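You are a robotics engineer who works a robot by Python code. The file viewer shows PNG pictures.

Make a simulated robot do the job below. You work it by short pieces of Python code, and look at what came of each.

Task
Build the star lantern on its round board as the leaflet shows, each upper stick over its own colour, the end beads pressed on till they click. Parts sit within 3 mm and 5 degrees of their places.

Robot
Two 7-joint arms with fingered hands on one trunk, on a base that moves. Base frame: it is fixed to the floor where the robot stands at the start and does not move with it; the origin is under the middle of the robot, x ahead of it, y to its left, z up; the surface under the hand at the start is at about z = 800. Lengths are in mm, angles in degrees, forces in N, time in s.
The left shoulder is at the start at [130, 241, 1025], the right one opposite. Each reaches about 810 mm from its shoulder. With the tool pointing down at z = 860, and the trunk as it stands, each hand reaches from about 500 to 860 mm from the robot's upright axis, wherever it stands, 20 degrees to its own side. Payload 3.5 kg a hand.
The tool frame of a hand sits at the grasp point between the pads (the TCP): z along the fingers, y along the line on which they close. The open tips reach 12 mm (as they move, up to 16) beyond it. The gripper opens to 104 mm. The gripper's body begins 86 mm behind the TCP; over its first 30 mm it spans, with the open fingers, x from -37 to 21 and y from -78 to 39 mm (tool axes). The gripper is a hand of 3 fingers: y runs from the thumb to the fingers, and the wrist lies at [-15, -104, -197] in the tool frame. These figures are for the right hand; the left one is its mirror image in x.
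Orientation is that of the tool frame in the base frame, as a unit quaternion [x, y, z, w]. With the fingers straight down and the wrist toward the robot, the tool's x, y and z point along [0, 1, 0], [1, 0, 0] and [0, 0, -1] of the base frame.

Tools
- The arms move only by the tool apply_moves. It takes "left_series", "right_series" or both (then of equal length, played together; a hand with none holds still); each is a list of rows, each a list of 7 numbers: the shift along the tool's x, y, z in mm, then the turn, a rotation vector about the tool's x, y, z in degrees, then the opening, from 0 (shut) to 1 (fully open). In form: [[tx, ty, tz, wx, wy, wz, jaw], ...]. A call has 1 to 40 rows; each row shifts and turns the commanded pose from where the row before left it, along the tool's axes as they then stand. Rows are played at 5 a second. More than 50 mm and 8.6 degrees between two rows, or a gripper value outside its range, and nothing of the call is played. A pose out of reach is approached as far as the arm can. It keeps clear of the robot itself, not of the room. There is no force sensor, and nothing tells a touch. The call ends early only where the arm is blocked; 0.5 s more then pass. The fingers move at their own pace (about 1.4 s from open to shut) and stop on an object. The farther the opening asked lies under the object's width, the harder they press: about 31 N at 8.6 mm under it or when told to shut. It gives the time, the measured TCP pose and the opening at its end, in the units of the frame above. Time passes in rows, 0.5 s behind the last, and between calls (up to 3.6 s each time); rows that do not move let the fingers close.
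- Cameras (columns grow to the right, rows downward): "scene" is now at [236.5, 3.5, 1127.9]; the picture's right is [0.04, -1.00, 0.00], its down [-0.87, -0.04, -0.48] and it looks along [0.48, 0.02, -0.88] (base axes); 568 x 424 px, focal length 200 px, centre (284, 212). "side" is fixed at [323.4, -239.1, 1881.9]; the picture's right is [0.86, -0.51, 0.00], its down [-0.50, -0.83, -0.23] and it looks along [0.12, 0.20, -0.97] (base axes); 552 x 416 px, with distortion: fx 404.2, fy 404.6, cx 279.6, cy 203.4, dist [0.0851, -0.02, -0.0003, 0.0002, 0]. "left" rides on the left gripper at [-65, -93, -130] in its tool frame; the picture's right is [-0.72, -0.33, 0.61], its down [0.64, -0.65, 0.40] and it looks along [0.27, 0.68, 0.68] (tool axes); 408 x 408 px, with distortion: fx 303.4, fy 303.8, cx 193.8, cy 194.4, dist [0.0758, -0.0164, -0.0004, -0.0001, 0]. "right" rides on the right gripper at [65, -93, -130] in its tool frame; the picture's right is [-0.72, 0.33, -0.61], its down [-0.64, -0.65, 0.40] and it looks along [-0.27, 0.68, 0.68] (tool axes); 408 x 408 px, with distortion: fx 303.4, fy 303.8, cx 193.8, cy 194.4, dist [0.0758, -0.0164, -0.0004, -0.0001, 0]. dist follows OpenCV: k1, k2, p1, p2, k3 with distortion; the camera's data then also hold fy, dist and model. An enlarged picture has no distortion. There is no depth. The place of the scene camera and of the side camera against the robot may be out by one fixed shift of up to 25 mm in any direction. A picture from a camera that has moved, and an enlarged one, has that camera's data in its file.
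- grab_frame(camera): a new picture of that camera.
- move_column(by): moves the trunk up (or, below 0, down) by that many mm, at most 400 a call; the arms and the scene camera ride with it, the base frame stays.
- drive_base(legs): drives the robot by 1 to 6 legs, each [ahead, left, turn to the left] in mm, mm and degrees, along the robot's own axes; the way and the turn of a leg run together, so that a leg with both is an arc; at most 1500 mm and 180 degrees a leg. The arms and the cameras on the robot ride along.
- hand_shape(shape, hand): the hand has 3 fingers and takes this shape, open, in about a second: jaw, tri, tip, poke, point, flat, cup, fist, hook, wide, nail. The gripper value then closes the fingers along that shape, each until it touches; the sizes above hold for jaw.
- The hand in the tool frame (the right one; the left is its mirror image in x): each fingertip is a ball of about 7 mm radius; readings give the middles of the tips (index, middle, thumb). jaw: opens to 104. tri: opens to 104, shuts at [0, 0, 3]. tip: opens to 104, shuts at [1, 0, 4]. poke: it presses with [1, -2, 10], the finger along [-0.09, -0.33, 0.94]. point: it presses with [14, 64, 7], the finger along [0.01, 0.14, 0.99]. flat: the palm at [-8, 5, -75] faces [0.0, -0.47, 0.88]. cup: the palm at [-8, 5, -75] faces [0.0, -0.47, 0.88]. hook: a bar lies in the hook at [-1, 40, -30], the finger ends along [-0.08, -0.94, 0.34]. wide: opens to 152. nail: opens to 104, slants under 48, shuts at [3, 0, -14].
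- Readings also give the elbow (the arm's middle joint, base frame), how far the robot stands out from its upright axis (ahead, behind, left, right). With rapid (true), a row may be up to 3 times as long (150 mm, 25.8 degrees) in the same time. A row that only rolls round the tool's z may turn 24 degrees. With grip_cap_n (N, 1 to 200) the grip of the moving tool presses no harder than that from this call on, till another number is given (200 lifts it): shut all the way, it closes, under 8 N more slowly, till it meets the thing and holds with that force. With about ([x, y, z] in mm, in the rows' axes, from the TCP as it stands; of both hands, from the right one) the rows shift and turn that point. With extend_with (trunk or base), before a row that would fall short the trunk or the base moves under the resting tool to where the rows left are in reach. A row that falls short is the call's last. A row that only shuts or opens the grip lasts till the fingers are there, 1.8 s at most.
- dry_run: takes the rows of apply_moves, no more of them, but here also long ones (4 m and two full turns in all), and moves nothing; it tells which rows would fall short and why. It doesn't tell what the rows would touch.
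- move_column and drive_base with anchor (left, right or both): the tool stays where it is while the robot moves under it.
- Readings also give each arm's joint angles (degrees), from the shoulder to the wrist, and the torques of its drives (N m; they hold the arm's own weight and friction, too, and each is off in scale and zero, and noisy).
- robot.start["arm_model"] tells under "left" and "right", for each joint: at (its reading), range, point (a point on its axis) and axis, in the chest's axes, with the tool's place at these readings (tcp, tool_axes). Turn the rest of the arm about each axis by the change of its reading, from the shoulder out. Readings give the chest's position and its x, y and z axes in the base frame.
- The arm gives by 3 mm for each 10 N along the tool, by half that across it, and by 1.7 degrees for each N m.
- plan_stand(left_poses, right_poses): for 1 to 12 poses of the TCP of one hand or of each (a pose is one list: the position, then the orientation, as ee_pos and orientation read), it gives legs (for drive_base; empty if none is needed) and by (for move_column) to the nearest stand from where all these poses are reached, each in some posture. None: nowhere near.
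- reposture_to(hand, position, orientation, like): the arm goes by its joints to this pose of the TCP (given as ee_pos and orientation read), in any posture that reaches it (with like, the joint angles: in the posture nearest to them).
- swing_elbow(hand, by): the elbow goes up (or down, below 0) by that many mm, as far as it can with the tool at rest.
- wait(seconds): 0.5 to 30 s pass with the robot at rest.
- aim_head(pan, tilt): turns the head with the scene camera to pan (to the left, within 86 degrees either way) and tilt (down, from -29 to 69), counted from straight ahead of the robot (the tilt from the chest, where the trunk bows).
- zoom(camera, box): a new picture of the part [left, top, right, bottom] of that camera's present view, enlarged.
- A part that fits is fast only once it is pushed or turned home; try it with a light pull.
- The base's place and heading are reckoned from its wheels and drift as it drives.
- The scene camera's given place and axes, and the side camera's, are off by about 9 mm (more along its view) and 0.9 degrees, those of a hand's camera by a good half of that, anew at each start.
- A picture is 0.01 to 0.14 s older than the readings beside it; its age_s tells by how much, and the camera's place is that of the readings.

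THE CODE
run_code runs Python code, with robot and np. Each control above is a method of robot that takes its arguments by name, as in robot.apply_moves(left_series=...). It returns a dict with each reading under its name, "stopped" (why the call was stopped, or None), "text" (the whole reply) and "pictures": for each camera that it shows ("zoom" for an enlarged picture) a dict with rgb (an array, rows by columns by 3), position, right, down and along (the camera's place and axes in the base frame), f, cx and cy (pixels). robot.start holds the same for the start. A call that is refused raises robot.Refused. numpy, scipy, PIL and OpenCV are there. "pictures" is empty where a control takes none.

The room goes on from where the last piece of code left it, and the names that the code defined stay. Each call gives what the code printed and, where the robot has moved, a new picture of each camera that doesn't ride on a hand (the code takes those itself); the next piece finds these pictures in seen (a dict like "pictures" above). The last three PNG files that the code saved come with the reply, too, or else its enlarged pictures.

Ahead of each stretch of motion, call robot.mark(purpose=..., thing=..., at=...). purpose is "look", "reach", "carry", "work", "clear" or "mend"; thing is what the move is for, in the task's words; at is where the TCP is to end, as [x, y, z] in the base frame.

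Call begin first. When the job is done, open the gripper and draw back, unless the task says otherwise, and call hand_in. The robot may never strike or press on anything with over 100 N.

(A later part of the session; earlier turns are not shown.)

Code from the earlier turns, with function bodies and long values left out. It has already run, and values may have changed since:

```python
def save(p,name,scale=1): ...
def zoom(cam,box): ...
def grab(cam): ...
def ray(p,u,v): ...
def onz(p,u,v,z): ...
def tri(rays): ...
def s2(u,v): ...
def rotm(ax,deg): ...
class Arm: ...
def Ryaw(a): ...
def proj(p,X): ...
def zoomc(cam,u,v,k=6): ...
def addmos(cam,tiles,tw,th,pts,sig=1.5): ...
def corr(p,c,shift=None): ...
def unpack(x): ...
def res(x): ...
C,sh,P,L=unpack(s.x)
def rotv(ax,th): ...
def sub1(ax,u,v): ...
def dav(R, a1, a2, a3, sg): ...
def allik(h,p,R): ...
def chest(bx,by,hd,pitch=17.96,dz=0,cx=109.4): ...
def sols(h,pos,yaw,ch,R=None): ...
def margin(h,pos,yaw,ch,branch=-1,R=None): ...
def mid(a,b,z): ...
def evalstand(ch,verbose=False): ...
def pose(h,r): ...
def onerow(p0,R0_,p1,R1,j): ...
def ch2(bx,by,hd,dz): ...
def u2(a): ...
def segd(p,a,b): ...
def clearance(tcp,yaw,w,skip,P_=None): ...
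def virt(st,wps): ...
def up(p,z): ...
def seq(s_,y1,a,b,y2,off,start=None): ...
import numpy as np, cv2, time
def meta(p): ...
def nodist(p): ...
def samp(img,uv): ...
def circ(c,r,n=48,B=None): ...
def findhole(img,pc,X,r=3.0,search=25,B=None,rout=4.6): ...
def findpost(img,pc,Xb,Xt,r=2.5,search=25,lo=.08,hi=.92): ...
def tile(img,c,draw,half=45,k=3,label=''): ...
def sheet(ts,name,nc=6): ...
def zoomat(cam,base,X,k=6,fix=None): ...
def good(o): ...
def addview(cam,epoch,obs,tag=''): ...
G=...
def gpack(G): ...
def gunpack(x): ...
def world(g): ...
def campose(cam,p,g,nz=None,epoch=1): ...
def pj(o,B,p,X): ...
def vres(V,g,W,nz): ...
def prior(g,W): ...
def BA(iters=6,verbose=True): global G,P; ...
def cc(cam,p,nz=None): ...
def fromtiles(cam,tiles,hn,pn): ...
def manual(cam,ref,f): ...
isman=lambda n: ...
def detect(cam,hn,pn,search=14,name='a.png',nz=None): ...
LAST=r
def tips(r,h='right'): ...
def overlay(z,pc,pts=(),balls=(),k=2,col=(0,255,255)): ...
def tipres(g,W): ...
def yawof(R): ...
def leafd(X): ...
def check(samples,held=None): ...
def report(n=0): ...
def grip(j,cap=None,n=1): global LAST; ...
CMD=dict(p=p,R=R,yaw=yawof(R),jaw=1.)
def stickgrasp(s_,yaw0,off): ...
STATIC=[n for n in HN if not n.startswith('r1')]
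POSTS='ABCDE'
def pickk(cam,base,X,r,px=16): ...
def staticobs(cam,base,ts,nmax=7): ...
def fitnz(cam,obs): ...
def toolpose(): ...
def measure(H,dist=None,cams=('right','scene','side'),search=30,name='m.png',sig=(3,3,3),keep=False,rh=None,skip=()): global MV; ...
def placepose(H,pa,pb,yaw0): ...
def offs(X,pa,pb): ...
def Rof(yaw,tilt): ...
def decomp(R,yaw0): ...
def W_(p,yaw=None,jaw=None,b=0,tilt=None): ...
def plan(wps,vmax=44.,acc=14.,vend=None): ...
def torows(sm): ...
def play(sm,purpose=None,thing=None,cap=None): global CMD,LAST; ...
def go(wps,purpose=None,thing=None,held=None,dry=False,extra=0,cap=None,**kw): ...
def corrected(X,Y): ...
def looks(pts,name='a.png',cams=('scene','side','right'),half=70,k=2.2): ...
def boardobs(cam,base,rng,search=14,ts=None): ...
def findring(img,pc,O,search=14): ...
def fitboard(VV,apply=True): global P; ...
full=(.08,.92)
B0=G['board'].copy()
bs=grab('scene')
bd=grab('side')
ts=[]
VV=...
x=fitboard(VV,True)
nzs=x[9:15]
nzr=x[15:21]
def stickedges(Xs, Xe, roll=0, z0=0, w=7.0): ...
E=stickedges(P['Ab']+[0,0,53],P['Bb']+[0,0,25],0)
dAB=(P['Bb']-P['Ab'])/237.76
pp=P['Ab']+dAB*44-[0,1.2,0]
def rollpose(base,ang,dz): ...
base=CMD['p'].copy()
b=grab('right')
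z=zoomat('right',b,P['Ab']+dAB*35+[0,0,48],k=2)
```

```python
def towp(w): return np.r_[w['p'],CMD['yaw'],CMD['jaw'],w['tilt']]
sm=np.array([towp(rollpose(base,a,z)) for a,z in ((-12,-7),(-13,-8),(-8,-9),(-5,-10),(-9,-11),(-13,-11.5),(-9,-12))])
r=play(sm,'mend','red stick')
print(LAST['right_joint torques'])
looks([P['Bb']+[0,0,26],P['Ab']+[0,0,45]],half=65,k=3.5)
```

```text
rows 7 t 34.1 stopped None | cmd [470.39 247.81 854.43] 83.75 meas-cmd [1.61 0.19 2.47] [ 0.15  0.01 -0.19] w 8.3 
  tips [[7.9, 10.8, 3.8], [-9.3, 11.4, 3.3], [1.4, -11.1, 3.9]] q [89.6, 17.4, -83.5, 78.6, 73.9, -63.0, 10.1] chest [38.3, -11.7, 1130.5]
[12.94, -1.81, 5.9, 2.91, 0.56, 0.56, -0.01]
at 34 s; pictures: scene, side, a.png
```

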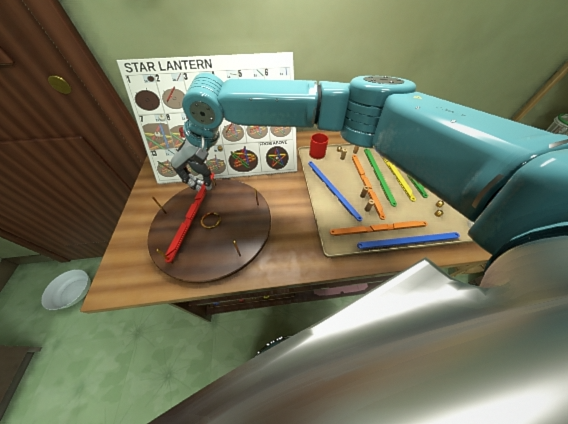

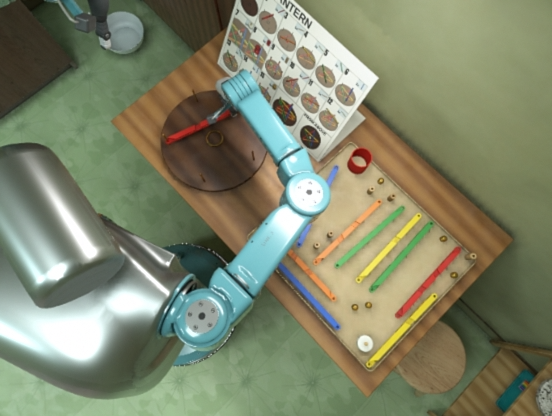

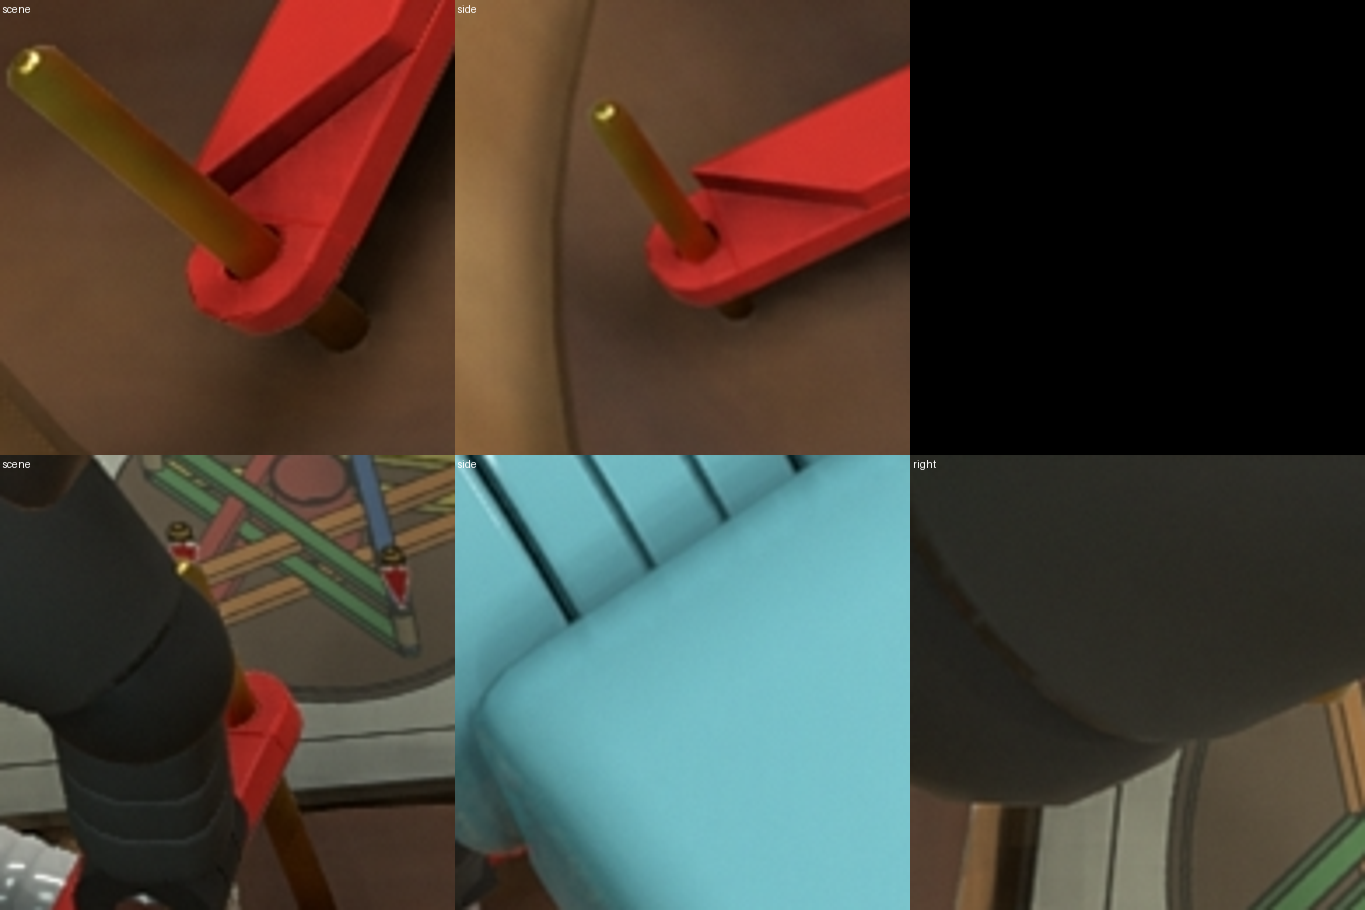

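```python
c=CMD['p'];t=CMD['tilt']+np.array([.5,5.])
r=go([W_(c+[-.3,.3,-17],tilt=t,b=3),W_(up(c+[-.3,.3,0],829),tilt=t)],'mend','red stick',acc=4,vmax=7)
looks([P['Bb']+[0,0,10],P['Ab']+[0,0,10]],half=65,k=3.5)
```

```text
rows 7 t 35.7 stopped None | cmd [470.09 248.11 829.  ] 83.75 meas-cmd [0.81 1.29 1.8 ] [ 0.23 -0.44 -0.29] w 8.4 
  tips [[7.9, 10.8, 3.8], [-9.3, 11.4, 3.3], [1.4, -11.1, 3.9]] q [87.2, 17.2, -84.0, 74.4, 78.2, -59.5, 6.3] chest [39.4, -10.7, 1129.2]
at 36 s; pictures: scene, side, a.png
```

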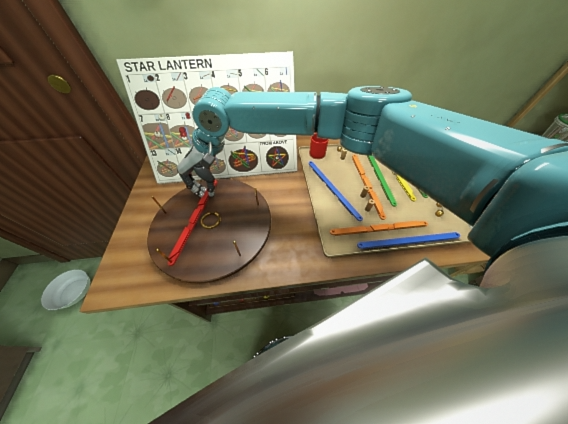

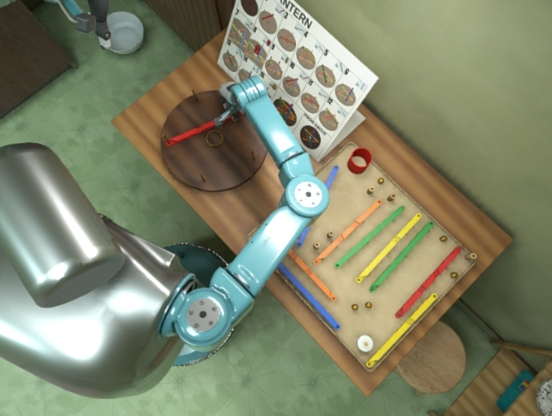

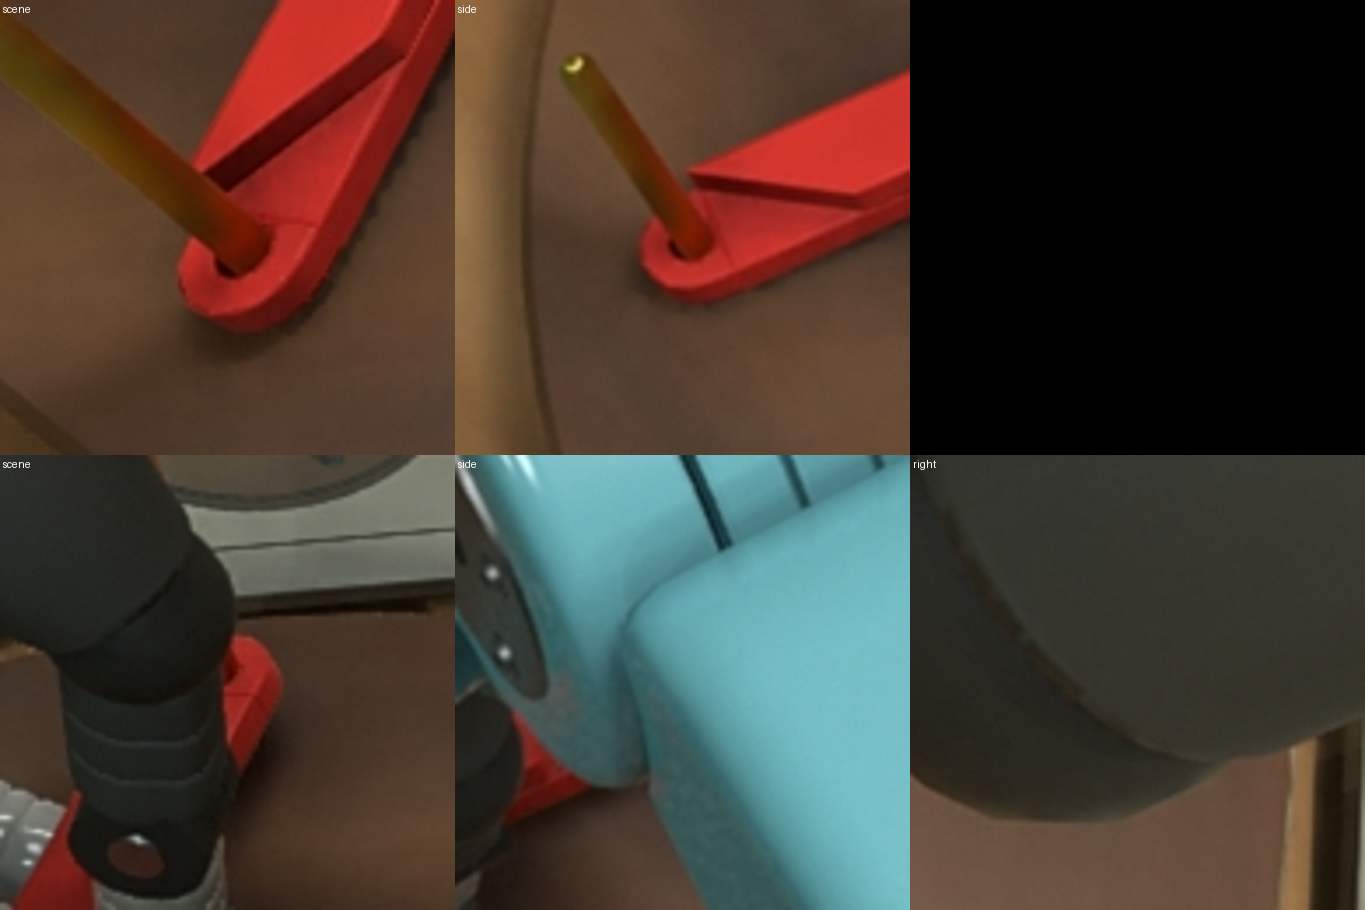

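```python
robot.mark(purpose='clear',thing='red stick',at=[float(x) for x in CMD['p']])
grip(.24)
gp,gy=stickgrasp('o2',192,53);print(gp,gy,clearance(gp,gy,26,['o2','r1']))
c=CMD['p']
r=go([W_(up(c,915),tilt=[0,0],b=45),W_([480,-30,925],140,b=150),W_(up(gp,900),gy,.25,b=50),W_(up(gp,832),gy,.25)],'reach','orange stick')
looks([P['Bb']+[0,0,10],P['Ab']+[0,0,10]],cams=('scene','side'),half=65,k=3.5)
save(grab('right'),'b.png',2)
```

```text
rows 1 t 37.3 stopped None | cmd [470.09 248.11 829.  ] 83.75 meas-cmd [-0.19  1.99  1.6 ] [ 0.48 -0.32 -0.08] w 25.7 
  tips [[6.1, 21.5, 3.7], [-10.8, 18.5, 3.5], [-0.1, -21.1, 3.1]] q [87.2, 17.2, -84.0, 74.5, 78.2, -59.4, 6.2] chest [39.0, -10.6, 1129.2]
[ 421.3 -253.3  804.8] 191.41500776017605 (np.float64(8.6), 'i', 'b2')
rows 19 t 41.6 stopped None | cmd [ 421.26 -253.32  832.  ] 191.42 meas-cmd [-0.26  2.12 -0.5 ] [ 0.09 -0.07  0.03] w 26.2 
  tips [[6.2, 20.0, 3.4], [-10.7, 20.1, 3.3], [-0.1, -21.1, 3.1]] q [63.9, 87.5, -71.6, 116.8, 108.1, -97.9, -131.1] chest [38.6, -10.6, 1132.2]
at 42 s; pictures: scene, side, a.png, b.png
```

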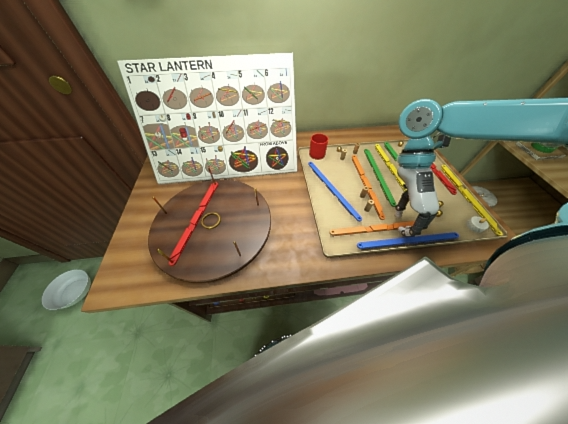

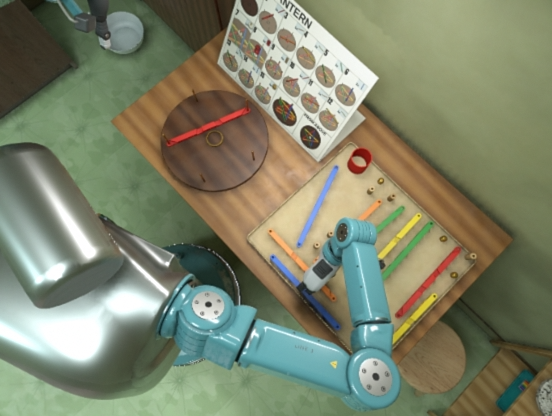

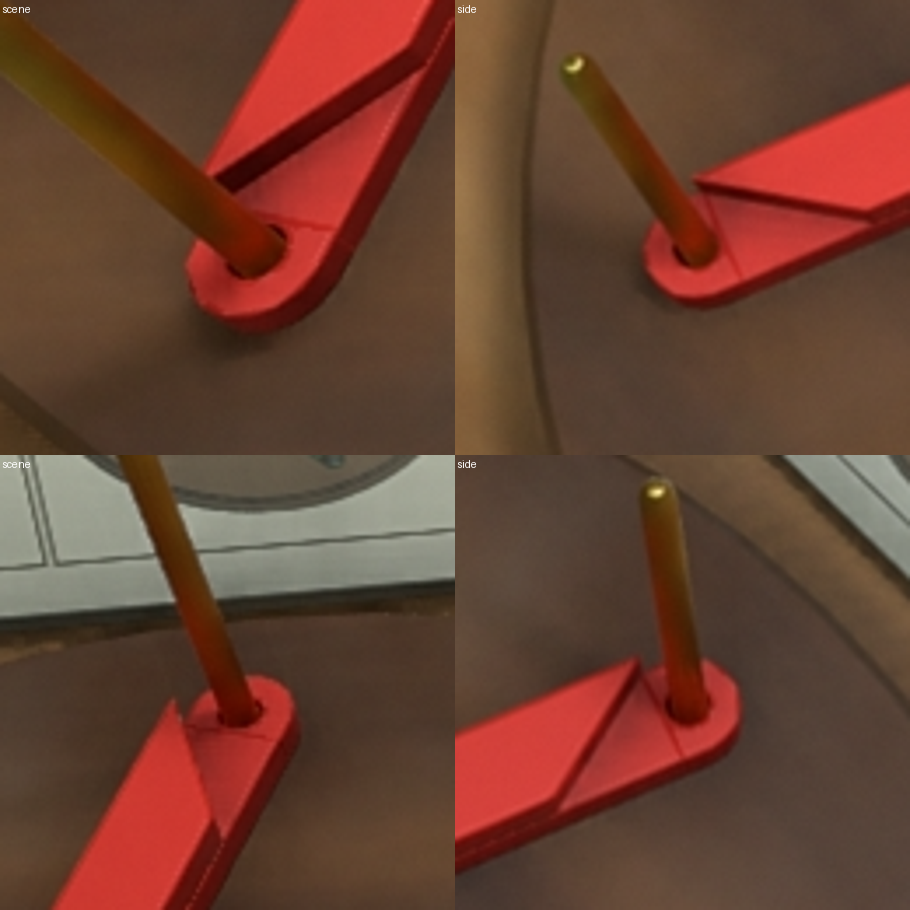

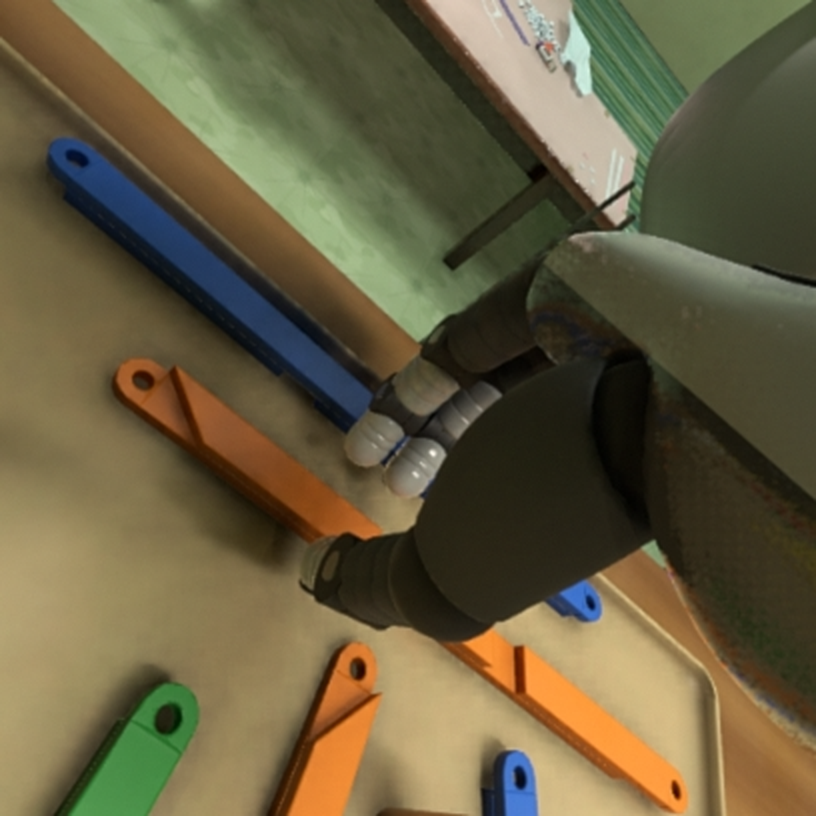

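```python
def BA2(**k):
    global B0,P
    d=G['board']-B0;G['board']=B0.copy();BA(**k);B0=G['board'].copy();G['board']=B0+d;P=world(G)
def trayobs(cam,search=20,nmax=8):
    global POSTS
    sv=POSTS;POSTS='';base=grab(cam);o=staticobs(cam,base,[],nmax);POSTS=sv;return o
o=trayobs('right');print([x[1] for x in o],fitnz('right',o));addview('right',1,o,'r5');BA2(verbose=2)
PLO={k:.25 for k in 'ABCDE'}
def ringobs(cam,base,ts=None,search=14):
    z=zoomat(cam,base,P['O'],k=float(np.clip(110*np.linalg.norm(P['O']-base['position'])/(23*base['f']),1.5,6)))
    if z is None: return []
    d=findring(z['rgb'],cc(cam,z),P['O'],search)
    if ts is not None:
        hf=int(np.abs(d['Eo']).max()*1.2);ts.append(tile(z['rgb'],d['uv'],[(d['uv']+d['Ei'][::2],(0,255,255)),(d['uv']+d['Eo'][::2],(0,255,255))],half=hf,k=140/hf,label='%s O s%.3f q%.2f d%.1f,%.1f'%(cam,d['s'],d['sc'],*d['d'])))
    return [('pt','O',meta(z),d)] if d['sc']>.1 and abs(d['s']-1)<.03 else []
def updboard(show=False,ring=False):
    bs=grab('scene');bd=grab('side');ts=[];rg={k:(PLO[k],.92) for k in POSTS}
    VV=[dict(cam='side',epoch=1,obs=boardobs('side',bd,rg,ts=ts)+(ringobs('side',bd,ts) if ring else [])),dict(cam='scene',epoch=1,obs=boardobs('scene',bs,rg,ts=ts)+(ringobs('scene',bs,ts) if ring else [])+trayobs('scene'))]
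    VV=[V for V in VV if V['obs']];print([[o[1] for o in V['obs']] for V in VV])
    x=fitboard(VV,True)
    if show: sheet(ts,'a.png',6)
    return VV,x
VV,x=updboard()
ts=[];ro=ringobs('side',grab('side'),ts)+ringobs('scene',grab('scene'),ts);sheet(ts,'a.png')
Xo,e=tri([ray(cc('side',ro[0][2]),*ro[0][3]['uv']),ray(cc('scene',ro[1][2],x[9:15]),*ro[1][3]['uv'])]);print(Xo-P['O'],e)
```

```text
['o1n', 'g1n', 'o2n', 'b2f', 'b2n', 'o2f'] (array([-1.8, -0.3, -0.3, -0. , -0. , -0.1]), np.float64(0.4136905836732012))
side [-8.4  11.72  1.3  -0.15  0.5   0.74] +- [1.08 1.38 0.81 0.07 0.06 0.04]
scene [-2.86  8.36 -9.63 -0.16 -0.09  0.08] +- [1.56 1.38 1.29 0.05 0.06 0.06]
right [ 4.31  0.28 -4.91 -0.25 -0.08  0.15] +- [0.46 0.39 0.53 0.05 0.05 0.05]
left [-0.16  0.27 -0.03  0.17  0.03 -0.19] +- [2.37 2.1  2.99 0.27 0.21 0.27]
sh [-13.9   -3.15  -9.66] +- [0.94 1.52 1.83]
drift [ 0.53  0.54 -0.58] +- [0.46 0.54 0.06]
dims [804.55  10.01  35.01  15.63 237.75] +- [0.68 0.09 0.09 0.56 0.09]
board [392.17 216.42 816.19  11.92  64.02   3.68] +- [0.38 0.31 0.76 0.04 0.37 0.97]
right k13 2 rms 0.26 max 0.5 [ 0.65 -0.31  0.   -0.01 -0.   -0.02]
right r5 6 rms 0.17 max 0.4 [-0.62 -0.17 -0.19  0.   -0.   -0.06]
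[['A', 'B', 'C', 'D', 'E'], ['A', 'B', 'C', 'D', 'E', 'o1n', 'g1n', 's4', 'b1n', 's3', 'b2f', 'b2n', 'o2f']]
board shift [ 0.01 -0.06 -0.03] sd [0.1  0.21 0.04] max 1.1 [array([-0., -0., -0., -0., -0., -0.]), array([ 0.01, -0.02, -0.01,  0.03,  0.02, -0.  ])]
[0.3 0.2 1.1] [0.0, 0.0]
at 42 s; pictures: a.png
```

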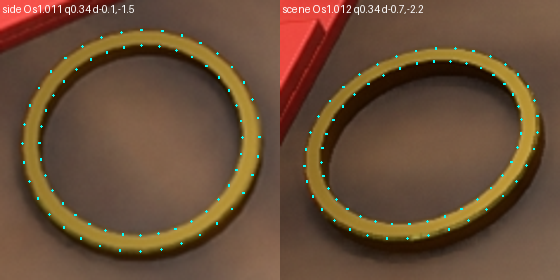

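```python
G['board'][5]=4.7;P=world(G);RING=(19.95,23.25)
STATIC=[n for n in STATIC if not n.startswith('o2')]
BIAS=np.array([0,1.7,.6])
gp,gy=stickgrasp('o2',192,52)
r=go([W_(up(gp,815.0)-BIAS+[.7,0,0],gy)],'reach','orange stick',acc=7)
grip(0,cap=28)
p,R=toolpose();H=(np.array([P['o2n'],P['o2f']])-p)@R;print(H)
X,H=measure(H,237.81,search=45)
```

```text
rows 3 t 42.5 stopped None | cmd [ 422.38 -253.67  814.4 ] 191.43 meas-cmd [1.12 1.67 2.3 ] [ 0.18 -0.15 -0.15] w 26.5 
  tips [[6.2, 20.0, 3.4], [-10.7, 20.1, 3.3], [-0.1, -21.1, 3.1]] q [62.4, 86.5, -72.5, 115.3, 106.5, -96.2, -132.3] chest [36.9, -10.7, 1131.2]
rows 1 t 43.3 stopped None | cmd [ 422.38 -253.67  814.4 ] 191.43 meas-cmd [0.42 1.57 3.1 ] [-0.02  0.16 -0.07] w 16.5 
  tips [[6.1, 17.3, 3.7], [-10.5, 12.8, 3.8], [0.2, -15.0, 3.5]] q [62.4, 86.5, -72.5, 115.3, 106.8, -96.4, -132.1] chest [36.6, -10.8, 1131.1]
[[  66.5    1.     7.9]
 [-171.2    1.3    3. ]]
  right ['o1n', 'g1n', 'b1n', 'b2f', 'b2n', 'h0', 'h1'] max 0.3 [ 0.92 -0.86 -0.37 -0.   -0.03 -0.01]
  scene ['A', 'B', 'C', 'D', 'E', 'o1n', 'g1n', 's4', 'b1n', 's3', 'b2f', 'b2n', 'h1'] max 0.9 [ 0.   -0.12 -0.09  0.02  0.01  0.01]
  side ['A', 'B', 'C', 'D', 'E', 'h0', 'h1'] max 1.3 [0. 0. 0. 0. 0. 0.]
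  world [[434.99, -317.55, 809.63], [387.82, -84.51, 814.55]] sd [[0.19, 0.09, 0.33], [0.1, 0.09, 0.13]] 
  tool [[65.54, 1.64, 7.49], [-172.22, 2.04, 2.6]]
at 43 s; pictures: scene, side, m.png
```

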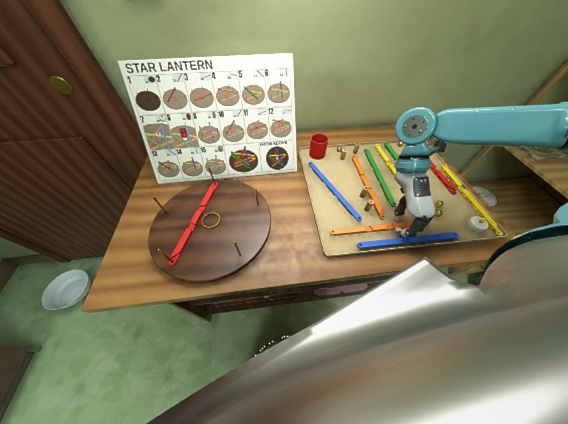

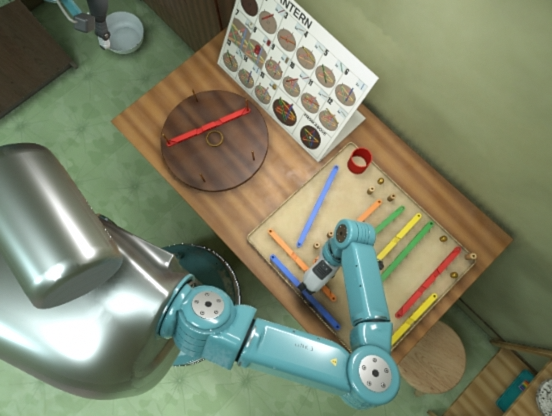

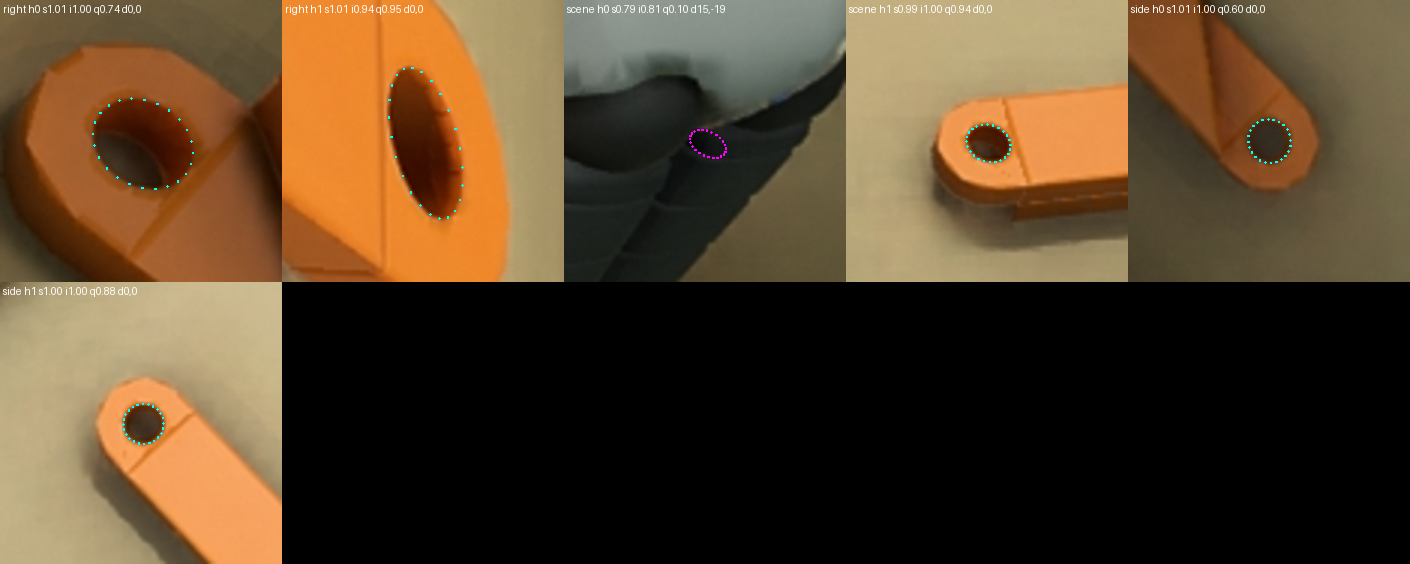

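```python
c=CMD['p']
r=go([W_(c+[-.6,0,2.0],jaw=0)],'reach','orange stick',extra=2)
X,H=measure(H,237.81,search=45,cams=('right','side'))
save(grab('right'),'b.png',2)
```

```text
rows 3 t 44.4 stopped None | cmd [ 421.78 -253.67  816.4 ] 191.43 meas-cmd [-0.18  1.47  1.3 ] [ 0.    0.   -0.07] w 10.5 
  tips [[5.9, 9.2, 4.3], [-10.5, 10.7, 2.2], [-1.7, -13.4, 1.9]] q [62.4, 86.6, -72.5, 115.4, 106.7, -96.4, -132.1] chest [37.2, -11.0, 1131.0]
  right ['o1n', 'g1n', 'b1n', 'b2f', 'b2n', 'h0'] max 0.3 [ 0.08 -0.38  0.45  0.01  0.   -0.03]
  side ['A', 'B', 'C', 'D', 'E', 'h0', 'h1'] max 1.1 [0. 0. 0. 0. 0. 0.]
  world [[441.78, -316.32, 810.71], [376.99, -87.55, 815.29]] sd [[0.18, 0.1, 0.33], [0.27, 0.19, 1.91]] 
  tool [[66.45, -7.19, 7.44], [-170.59, 11.41, 2.87]]
at 44 s; pictures: scene, side, m.png, b.png
```

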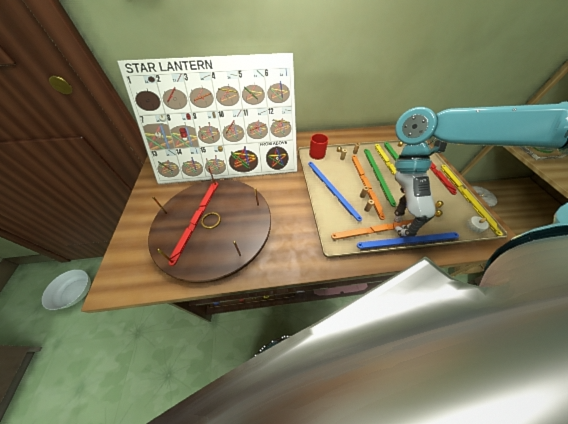

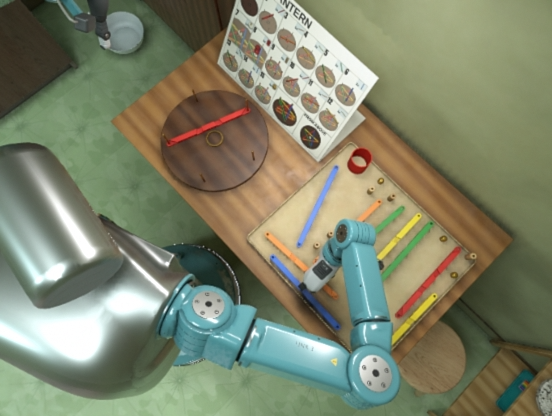

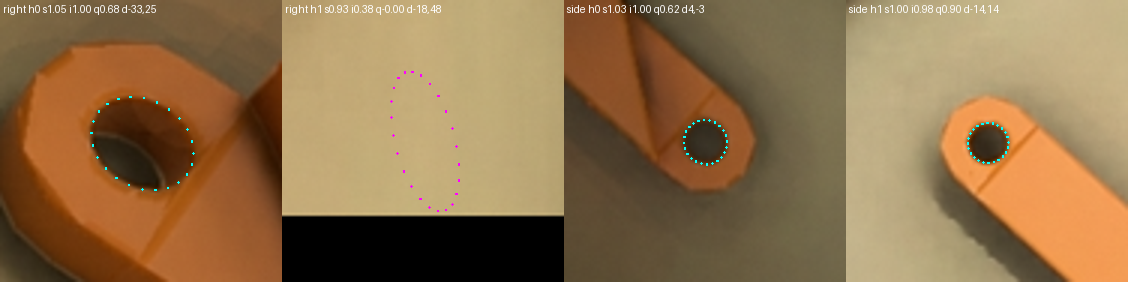

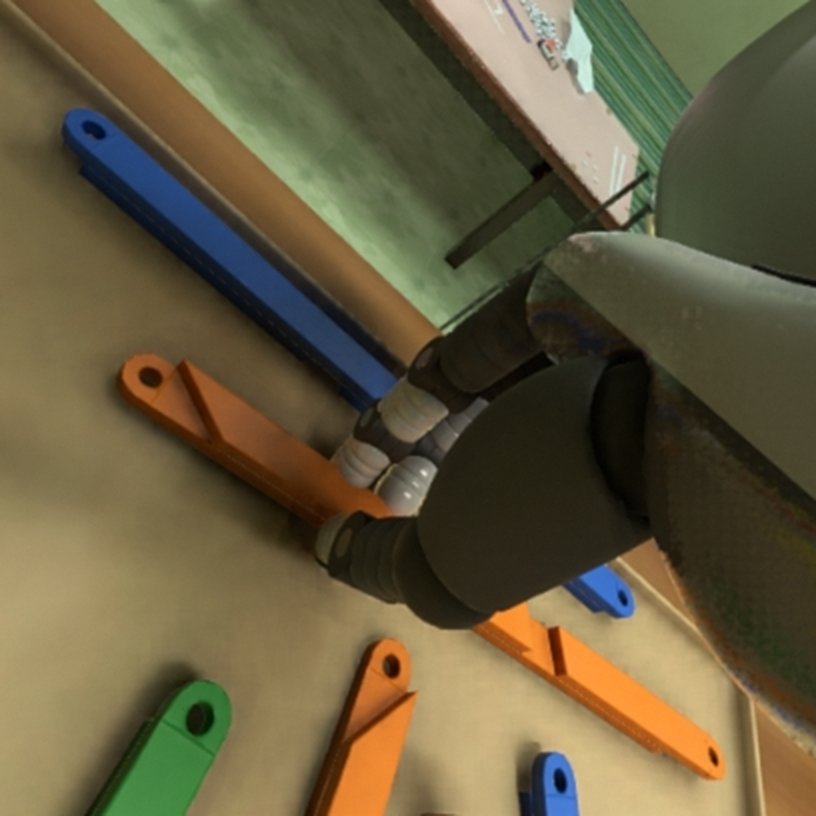

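```python
d=X[0]-X[1];gy=np.degrees(np.arctan2(d[1],d[0]))-90+360;gp=X.mean(0)+52*u2(gy+90)
p,R=toolpose();nz=MV[0]['nz'];tr=p+nz[:3];print(gy,gp,tr)
robot.mark(purpose='mend',thing='orange stick',at=[float(x) for x in CMD['p']])
grip(.24)
c=CMD['p']+(up(gp,817.6)-tr)
r=go([W_(c,gy)],'mend','orange stick',acc=14)
grip(0,cap=22)
H=np.array([[66.5,0,7.5],[-171.3,0,2.7]])
X,H=measure(H,237.81,search=45,cams=('right','side','scene'))
save(grab('right'),'b.png',2)
```

```text
195.81342814196128 [ 423.6 -252.   813. ] [ 421.7 -252.6  818.2]
rows 1 t 45.9 stopped None | cmd [ 421.78 -253.67  816.4 ] 191.43 meas-cmd [ 1.92  1.77 -0.1 ] [ 0.18 -0.15  0.01] w 29.7 
  tips [[5.9, 24.7, 2.3], [-10.9, 18.0, 4.3], [0.1, -20.6, 3.2]] q [62.4, 86.6, -72.5, 115.4, 106.6, -96.2, -132.2] chest [37.8, -10.3, 1132.6]
rows 3 t 47.0 stopped None | cmd [ 423.66 -253.06  815.85] 195.81 meas-cmd [ 0.34  2.26 -0.35] [ 0.37 -0.28  0.19] w 24.7 
  tips [[6.6, 16.8, 3.5], [-11.0, 17.8, 2.9], [0.7, -17.6, 2.5]] q [62.5, 85.4, -72.2, 116.0, 104.6, -98.2, -134.3] chest [37.8, -10.3, 1132.6]
rows 1 t 47.8 stopped None | cmd [ 423.66 -253.06  815.85] 195.81 meas-cmd [2.54 3.56 1.75] [ 0.32 -0.53  0.13] w 9.9 
  tips [[5.7, 12.8, 3.2], [-10.8, 12.1, 4.0], [0.2, -14.5, 4.1]] q [62.7, 85.4, -72.1, 116.1, 104.6, -98.2, -134.2] chest [37.8, -10.2, 1132.6]
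  right ['o1n', 'g1n', 'b1n', 'b2f', 'b2n', 'h0', 'h1'] max 0.4 [ 0.1  -1.35  0.51  0.04  0.07 -0.08]
  side ['A', 'B', 'C', 'D', 'E', 'h0', 'h1'] max 3.1 [-0. -0. -0.  0. -0. -0.]
  scene ['A', 'B', 'C', 'D', 'E', 'o1n', 'g1n', 's4', 'b1n', 's3', 'b2f', 'b2n', 'h1'] max 1.5 [ 0.01 -0.11 -0.11  0.02  0.02  0.01]
  world [[444.73, -315.89, 809.34], [377.65, -87.78, 814.46]] sd [[0.18, 0.1, 0.33], [0.11, 0.1, 0.13]] 
  tool [[67.64, 0.11, 8.5], [-170.13, 2.28, 4.29]]
at 48 s; pictures: scene, side, m.png, b.png
```

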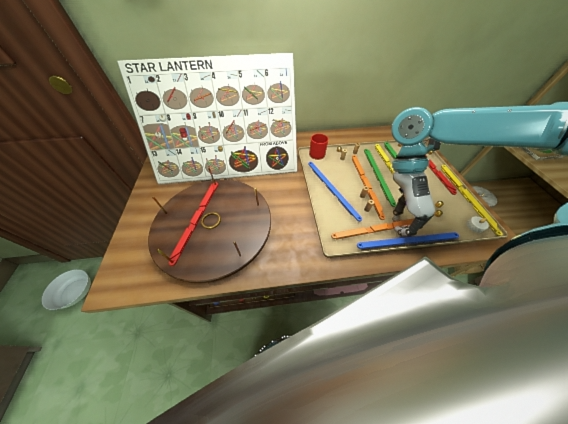

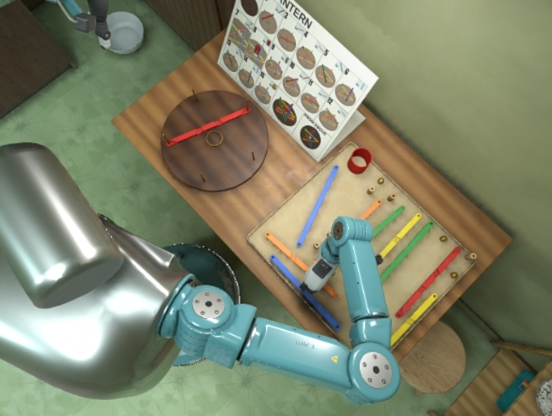

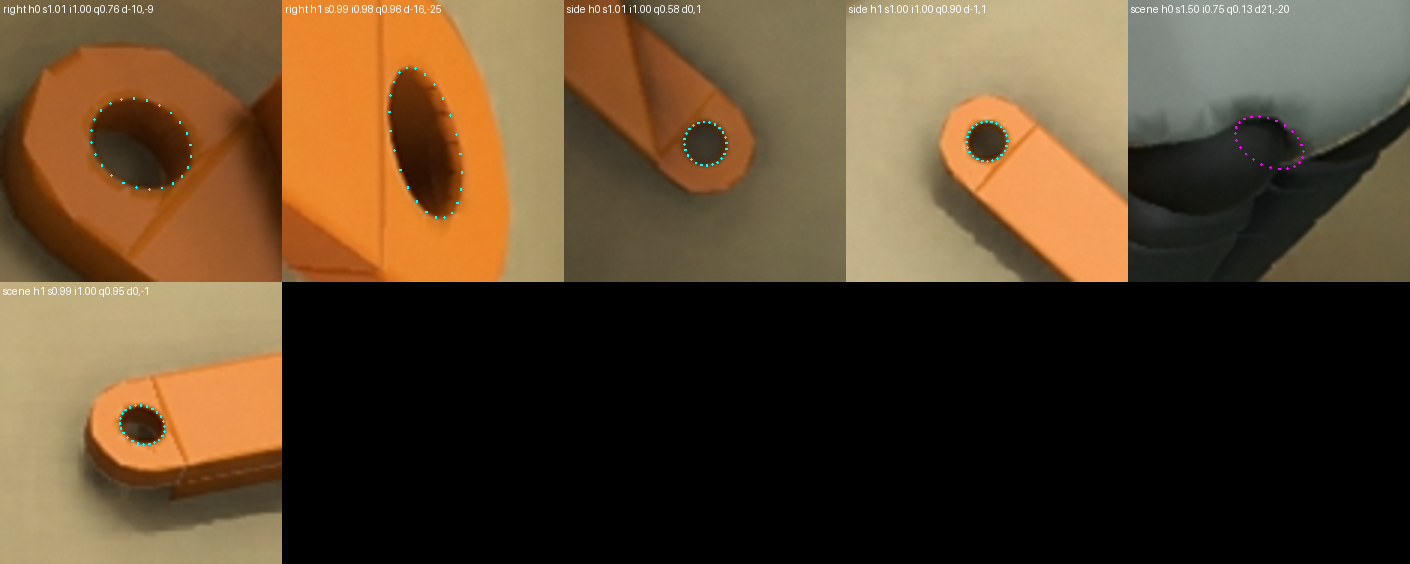

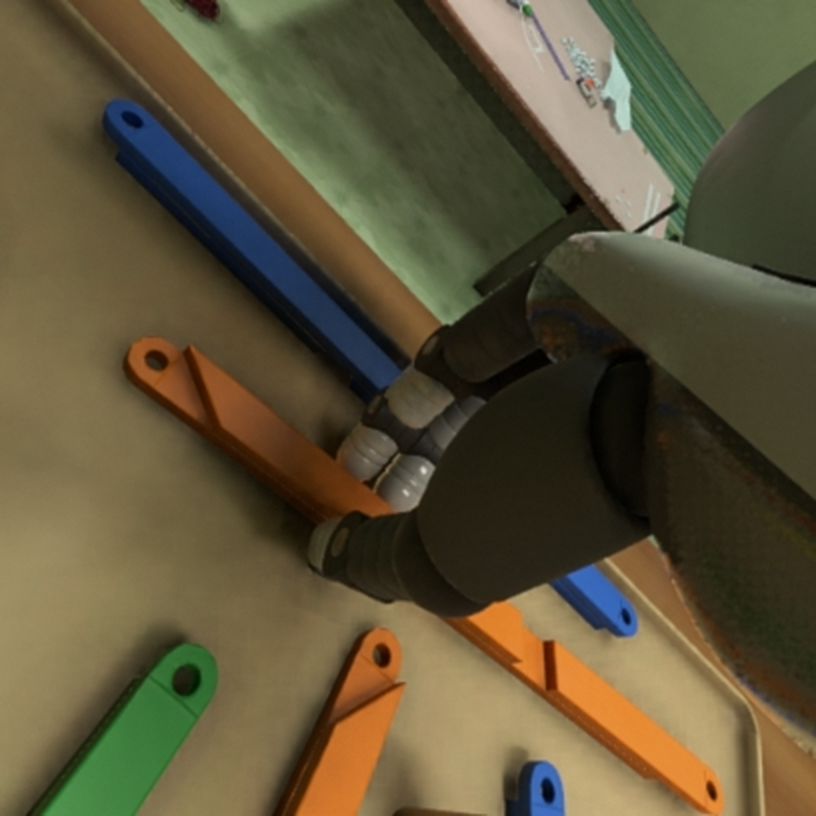

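```python
NZS=np.array([.8,.8,.8,.14,.14,.14])
c=CMD['p']
sm=np.array([np.r_[c+[0,0,z],CMD['yaw'],0,0,0] for z in (0,0,1,4,9,14)])
r=play(sm,'carry','orange stick')
X,H=measure(H,237.81,search=45,cams=('right','side','scene'))
def showheld(X,dirn,lows,roll=0,name='b.png',cam='right',k=1.3):
    b=grab(cam);nz=[V['nz'] for V in MV if V['cam']==cam][0]
    Y=X-np.array([[0,0,0 if l else 5] for l in lows]);a,e=(Y[0],Y[1]) if dirn>0 else (Y[1],Y[0])
    z=zoomat(cam,b,X[0]*.75+X[1]*.25,k=k);save(overlay(z,cc(cam,z,nz),stickedges(a,e,roll),k=3),name)
showheld(X,-1,(1,0),k=2)
```

```text
rows 6 t 49.4 stopped None | cmd [ 423.66 -253.06  829.85] 195.81 meas-cmd [1.74 2.06 0.65] [ 0.23 -0.46  0.13] w 7.2 
  tips [[6.5, 10.3, 4.1], [-12.5, 11.0, 3.9], [0.5, -12.0, 2.6]] q [63.5, 86.3, -70.9, 117.0, 106.0, -99.9, -133.6] chest [37.8, -10.4, 1132.6]
  right ['o1n', 'g1n', 'b2f', 'b2n', 'h0', 'h1'] max 0.1 [ 0.63  0.38  0.04 -0.03 -0.   -0.07]
  side ['A', 'B', 'C', 'D', 'E', 'h0', 'h1'] max 1.3 [-0.  0.  0. -0.  0.  0.]
  scene ['A', 'B', 'C', 'D', 'E', 'o1n', 'g1n', 's4', 'b1n', 's3', 'b2f', 'b2n', 'h1'] max 1.1 [ 0.08 -0.2   0.06  0.04  0.03  0.  ]
  world [[442.64, -316.94, 823.58], [380.5, -87.4, 825.02]] sd [[0.18, 0.1, 0.32], [0.1, 0.09, 0.15]] 
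  tool [[68.35, 2.22, 6.87], [-169.44, -0.78, 5.71]]
at 49 s; pictures: scene, side, m.png, b.png
```

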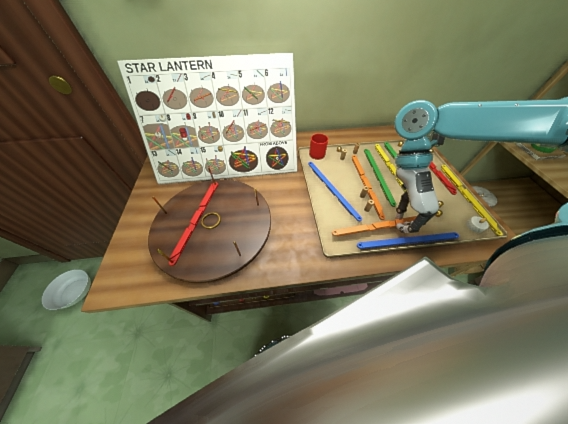

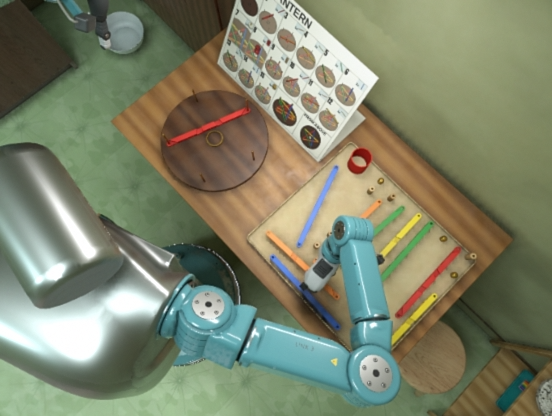

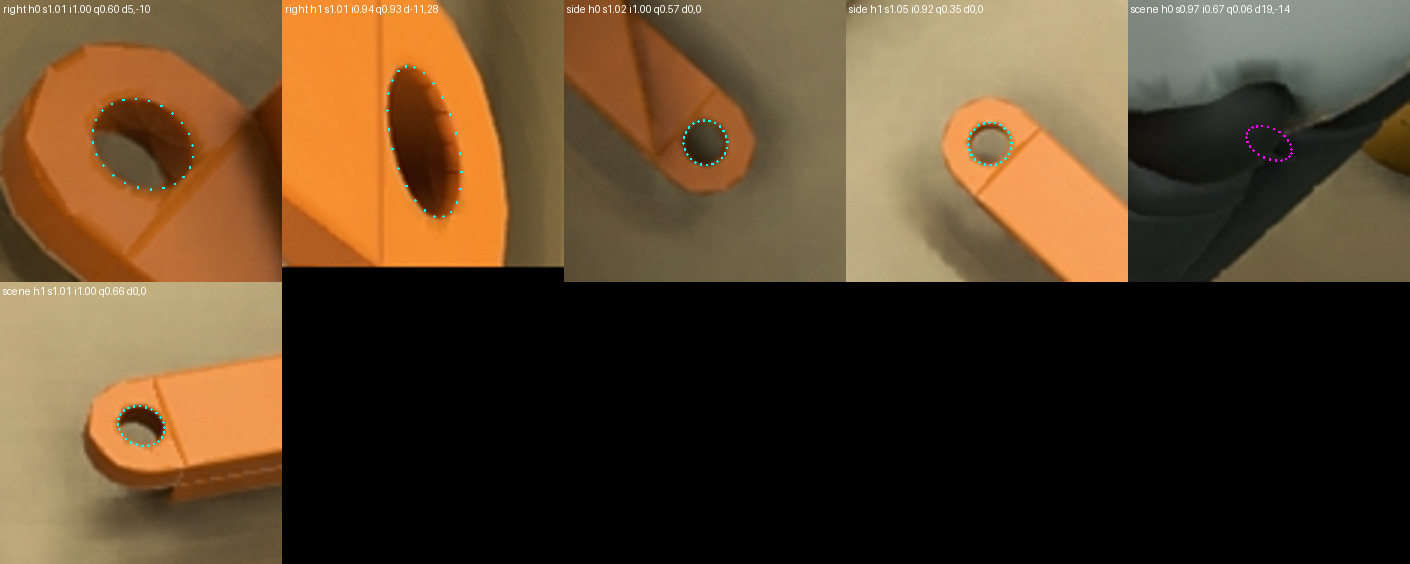

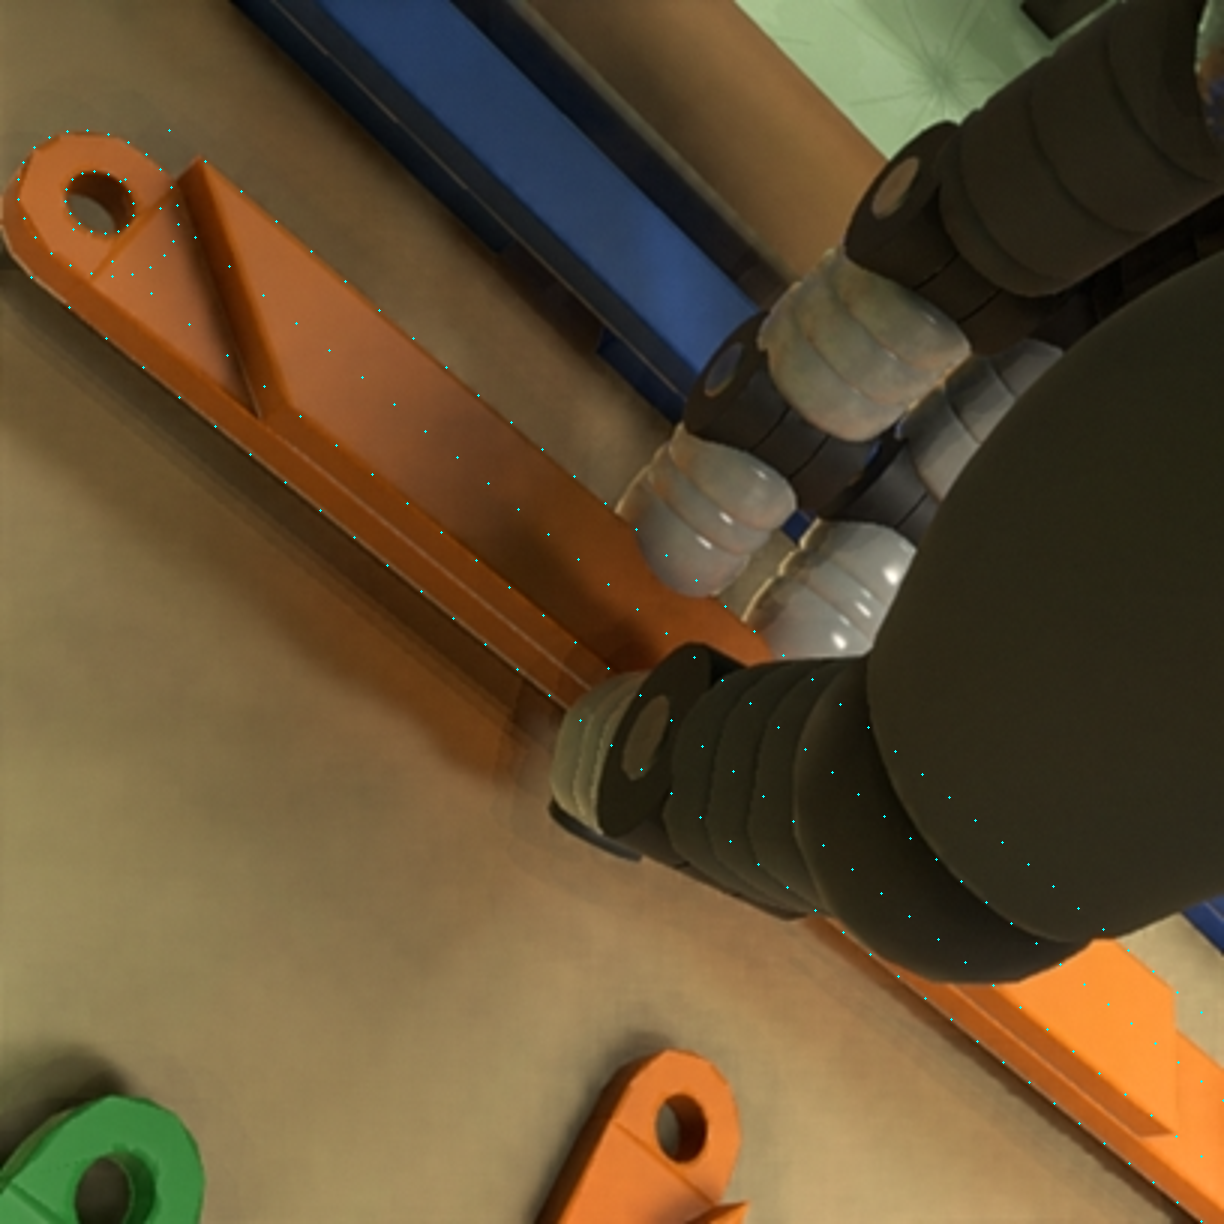

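```python
TIP=P['At'][2]+1.2
def tgt(pa,pb,lows,gap):
    # hole top rims such that the lowest hole mouth is gap over the tips
    return np.array([up(P[n+'t'],TIP+gap+5+(0 if l or not any(lows) else 5)) for n,l in zip((pa,pb),lows)])
def carry(X,pa,pb,lows,thing,yaw0,gap=7,via=None,zt=925):
    p2,y2,t2=corrected(X,tgt(pa,pb,lows,gap));y2=yaw0+(y2-yaw0+180)%360-180;c=CMD['p'];print(p2,y2,t2)
    w=[W_(up(c,zt),b=70)]+(via or [])+[W_(up(p2,zt),y2,tilt=t2,b=35),W_(p2,y2,tilt=t2)]
    return go(w,'carry',thing,held=(-178,76),vend=8)
r=carry(X,'C','B',(1,0),'orange stick',228)
X,H=measure(H,237.81,search=40);e=offs(X,'C','B')
```

```text
[401.9 154.1 900.7] 228.08288819921592 [0.6 0.6]
rows 16 t 52.9 stopped None | cmd [401.93 154.07 900.7 ] 228.08 meas-cmd [ 0.47  2.43 -0.7 ] [ 0.07  0.1  -0.17] w 6.1 
  tips [[8.3, 9.6, 4.1], [-12.5, 11.0, 3.9], [0.9, -12.2, 3.6]] q [104.6, 3.0, -101.8, 61.5, 124.0, -108.4, -136.6] chest [39.4, -10.8, 1129.1]
  right ['B', 'C', 'b2f', 'h0', 'h1'] max 1.0 [ 0.77 -0.1   0.3   0.06  0.05 -0.04]
  scene ['B', 'C', 'D', 'E', 'b1f', 'b2f', 'b1n', 's4', 's3', 'o1n', 's1', 'h0', 'h1'] max 1.5 [ 0.29 -0.01  0.12  0.03  0.04 -0.01]
  side ['B', 'D', 'E', 'h1'] max 1.8 [0. 0. 0. 0. 0. 0.]
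  world [[453.61, 110.59, 894.42], [278.05, 270.94, 898.44]] sd [[0.17, 0.16, 0.32], [0.12, 0.1, 0.39]] 
  tool [[68.23, 0.14, 4.62], [-169.56, -1.0, 5.0]]
hole - post tip [[0.23, 0.94, 14.21], [-0.27, 0.41, 18.23]]
at 53 s; pictures: scene, side, m.png
```

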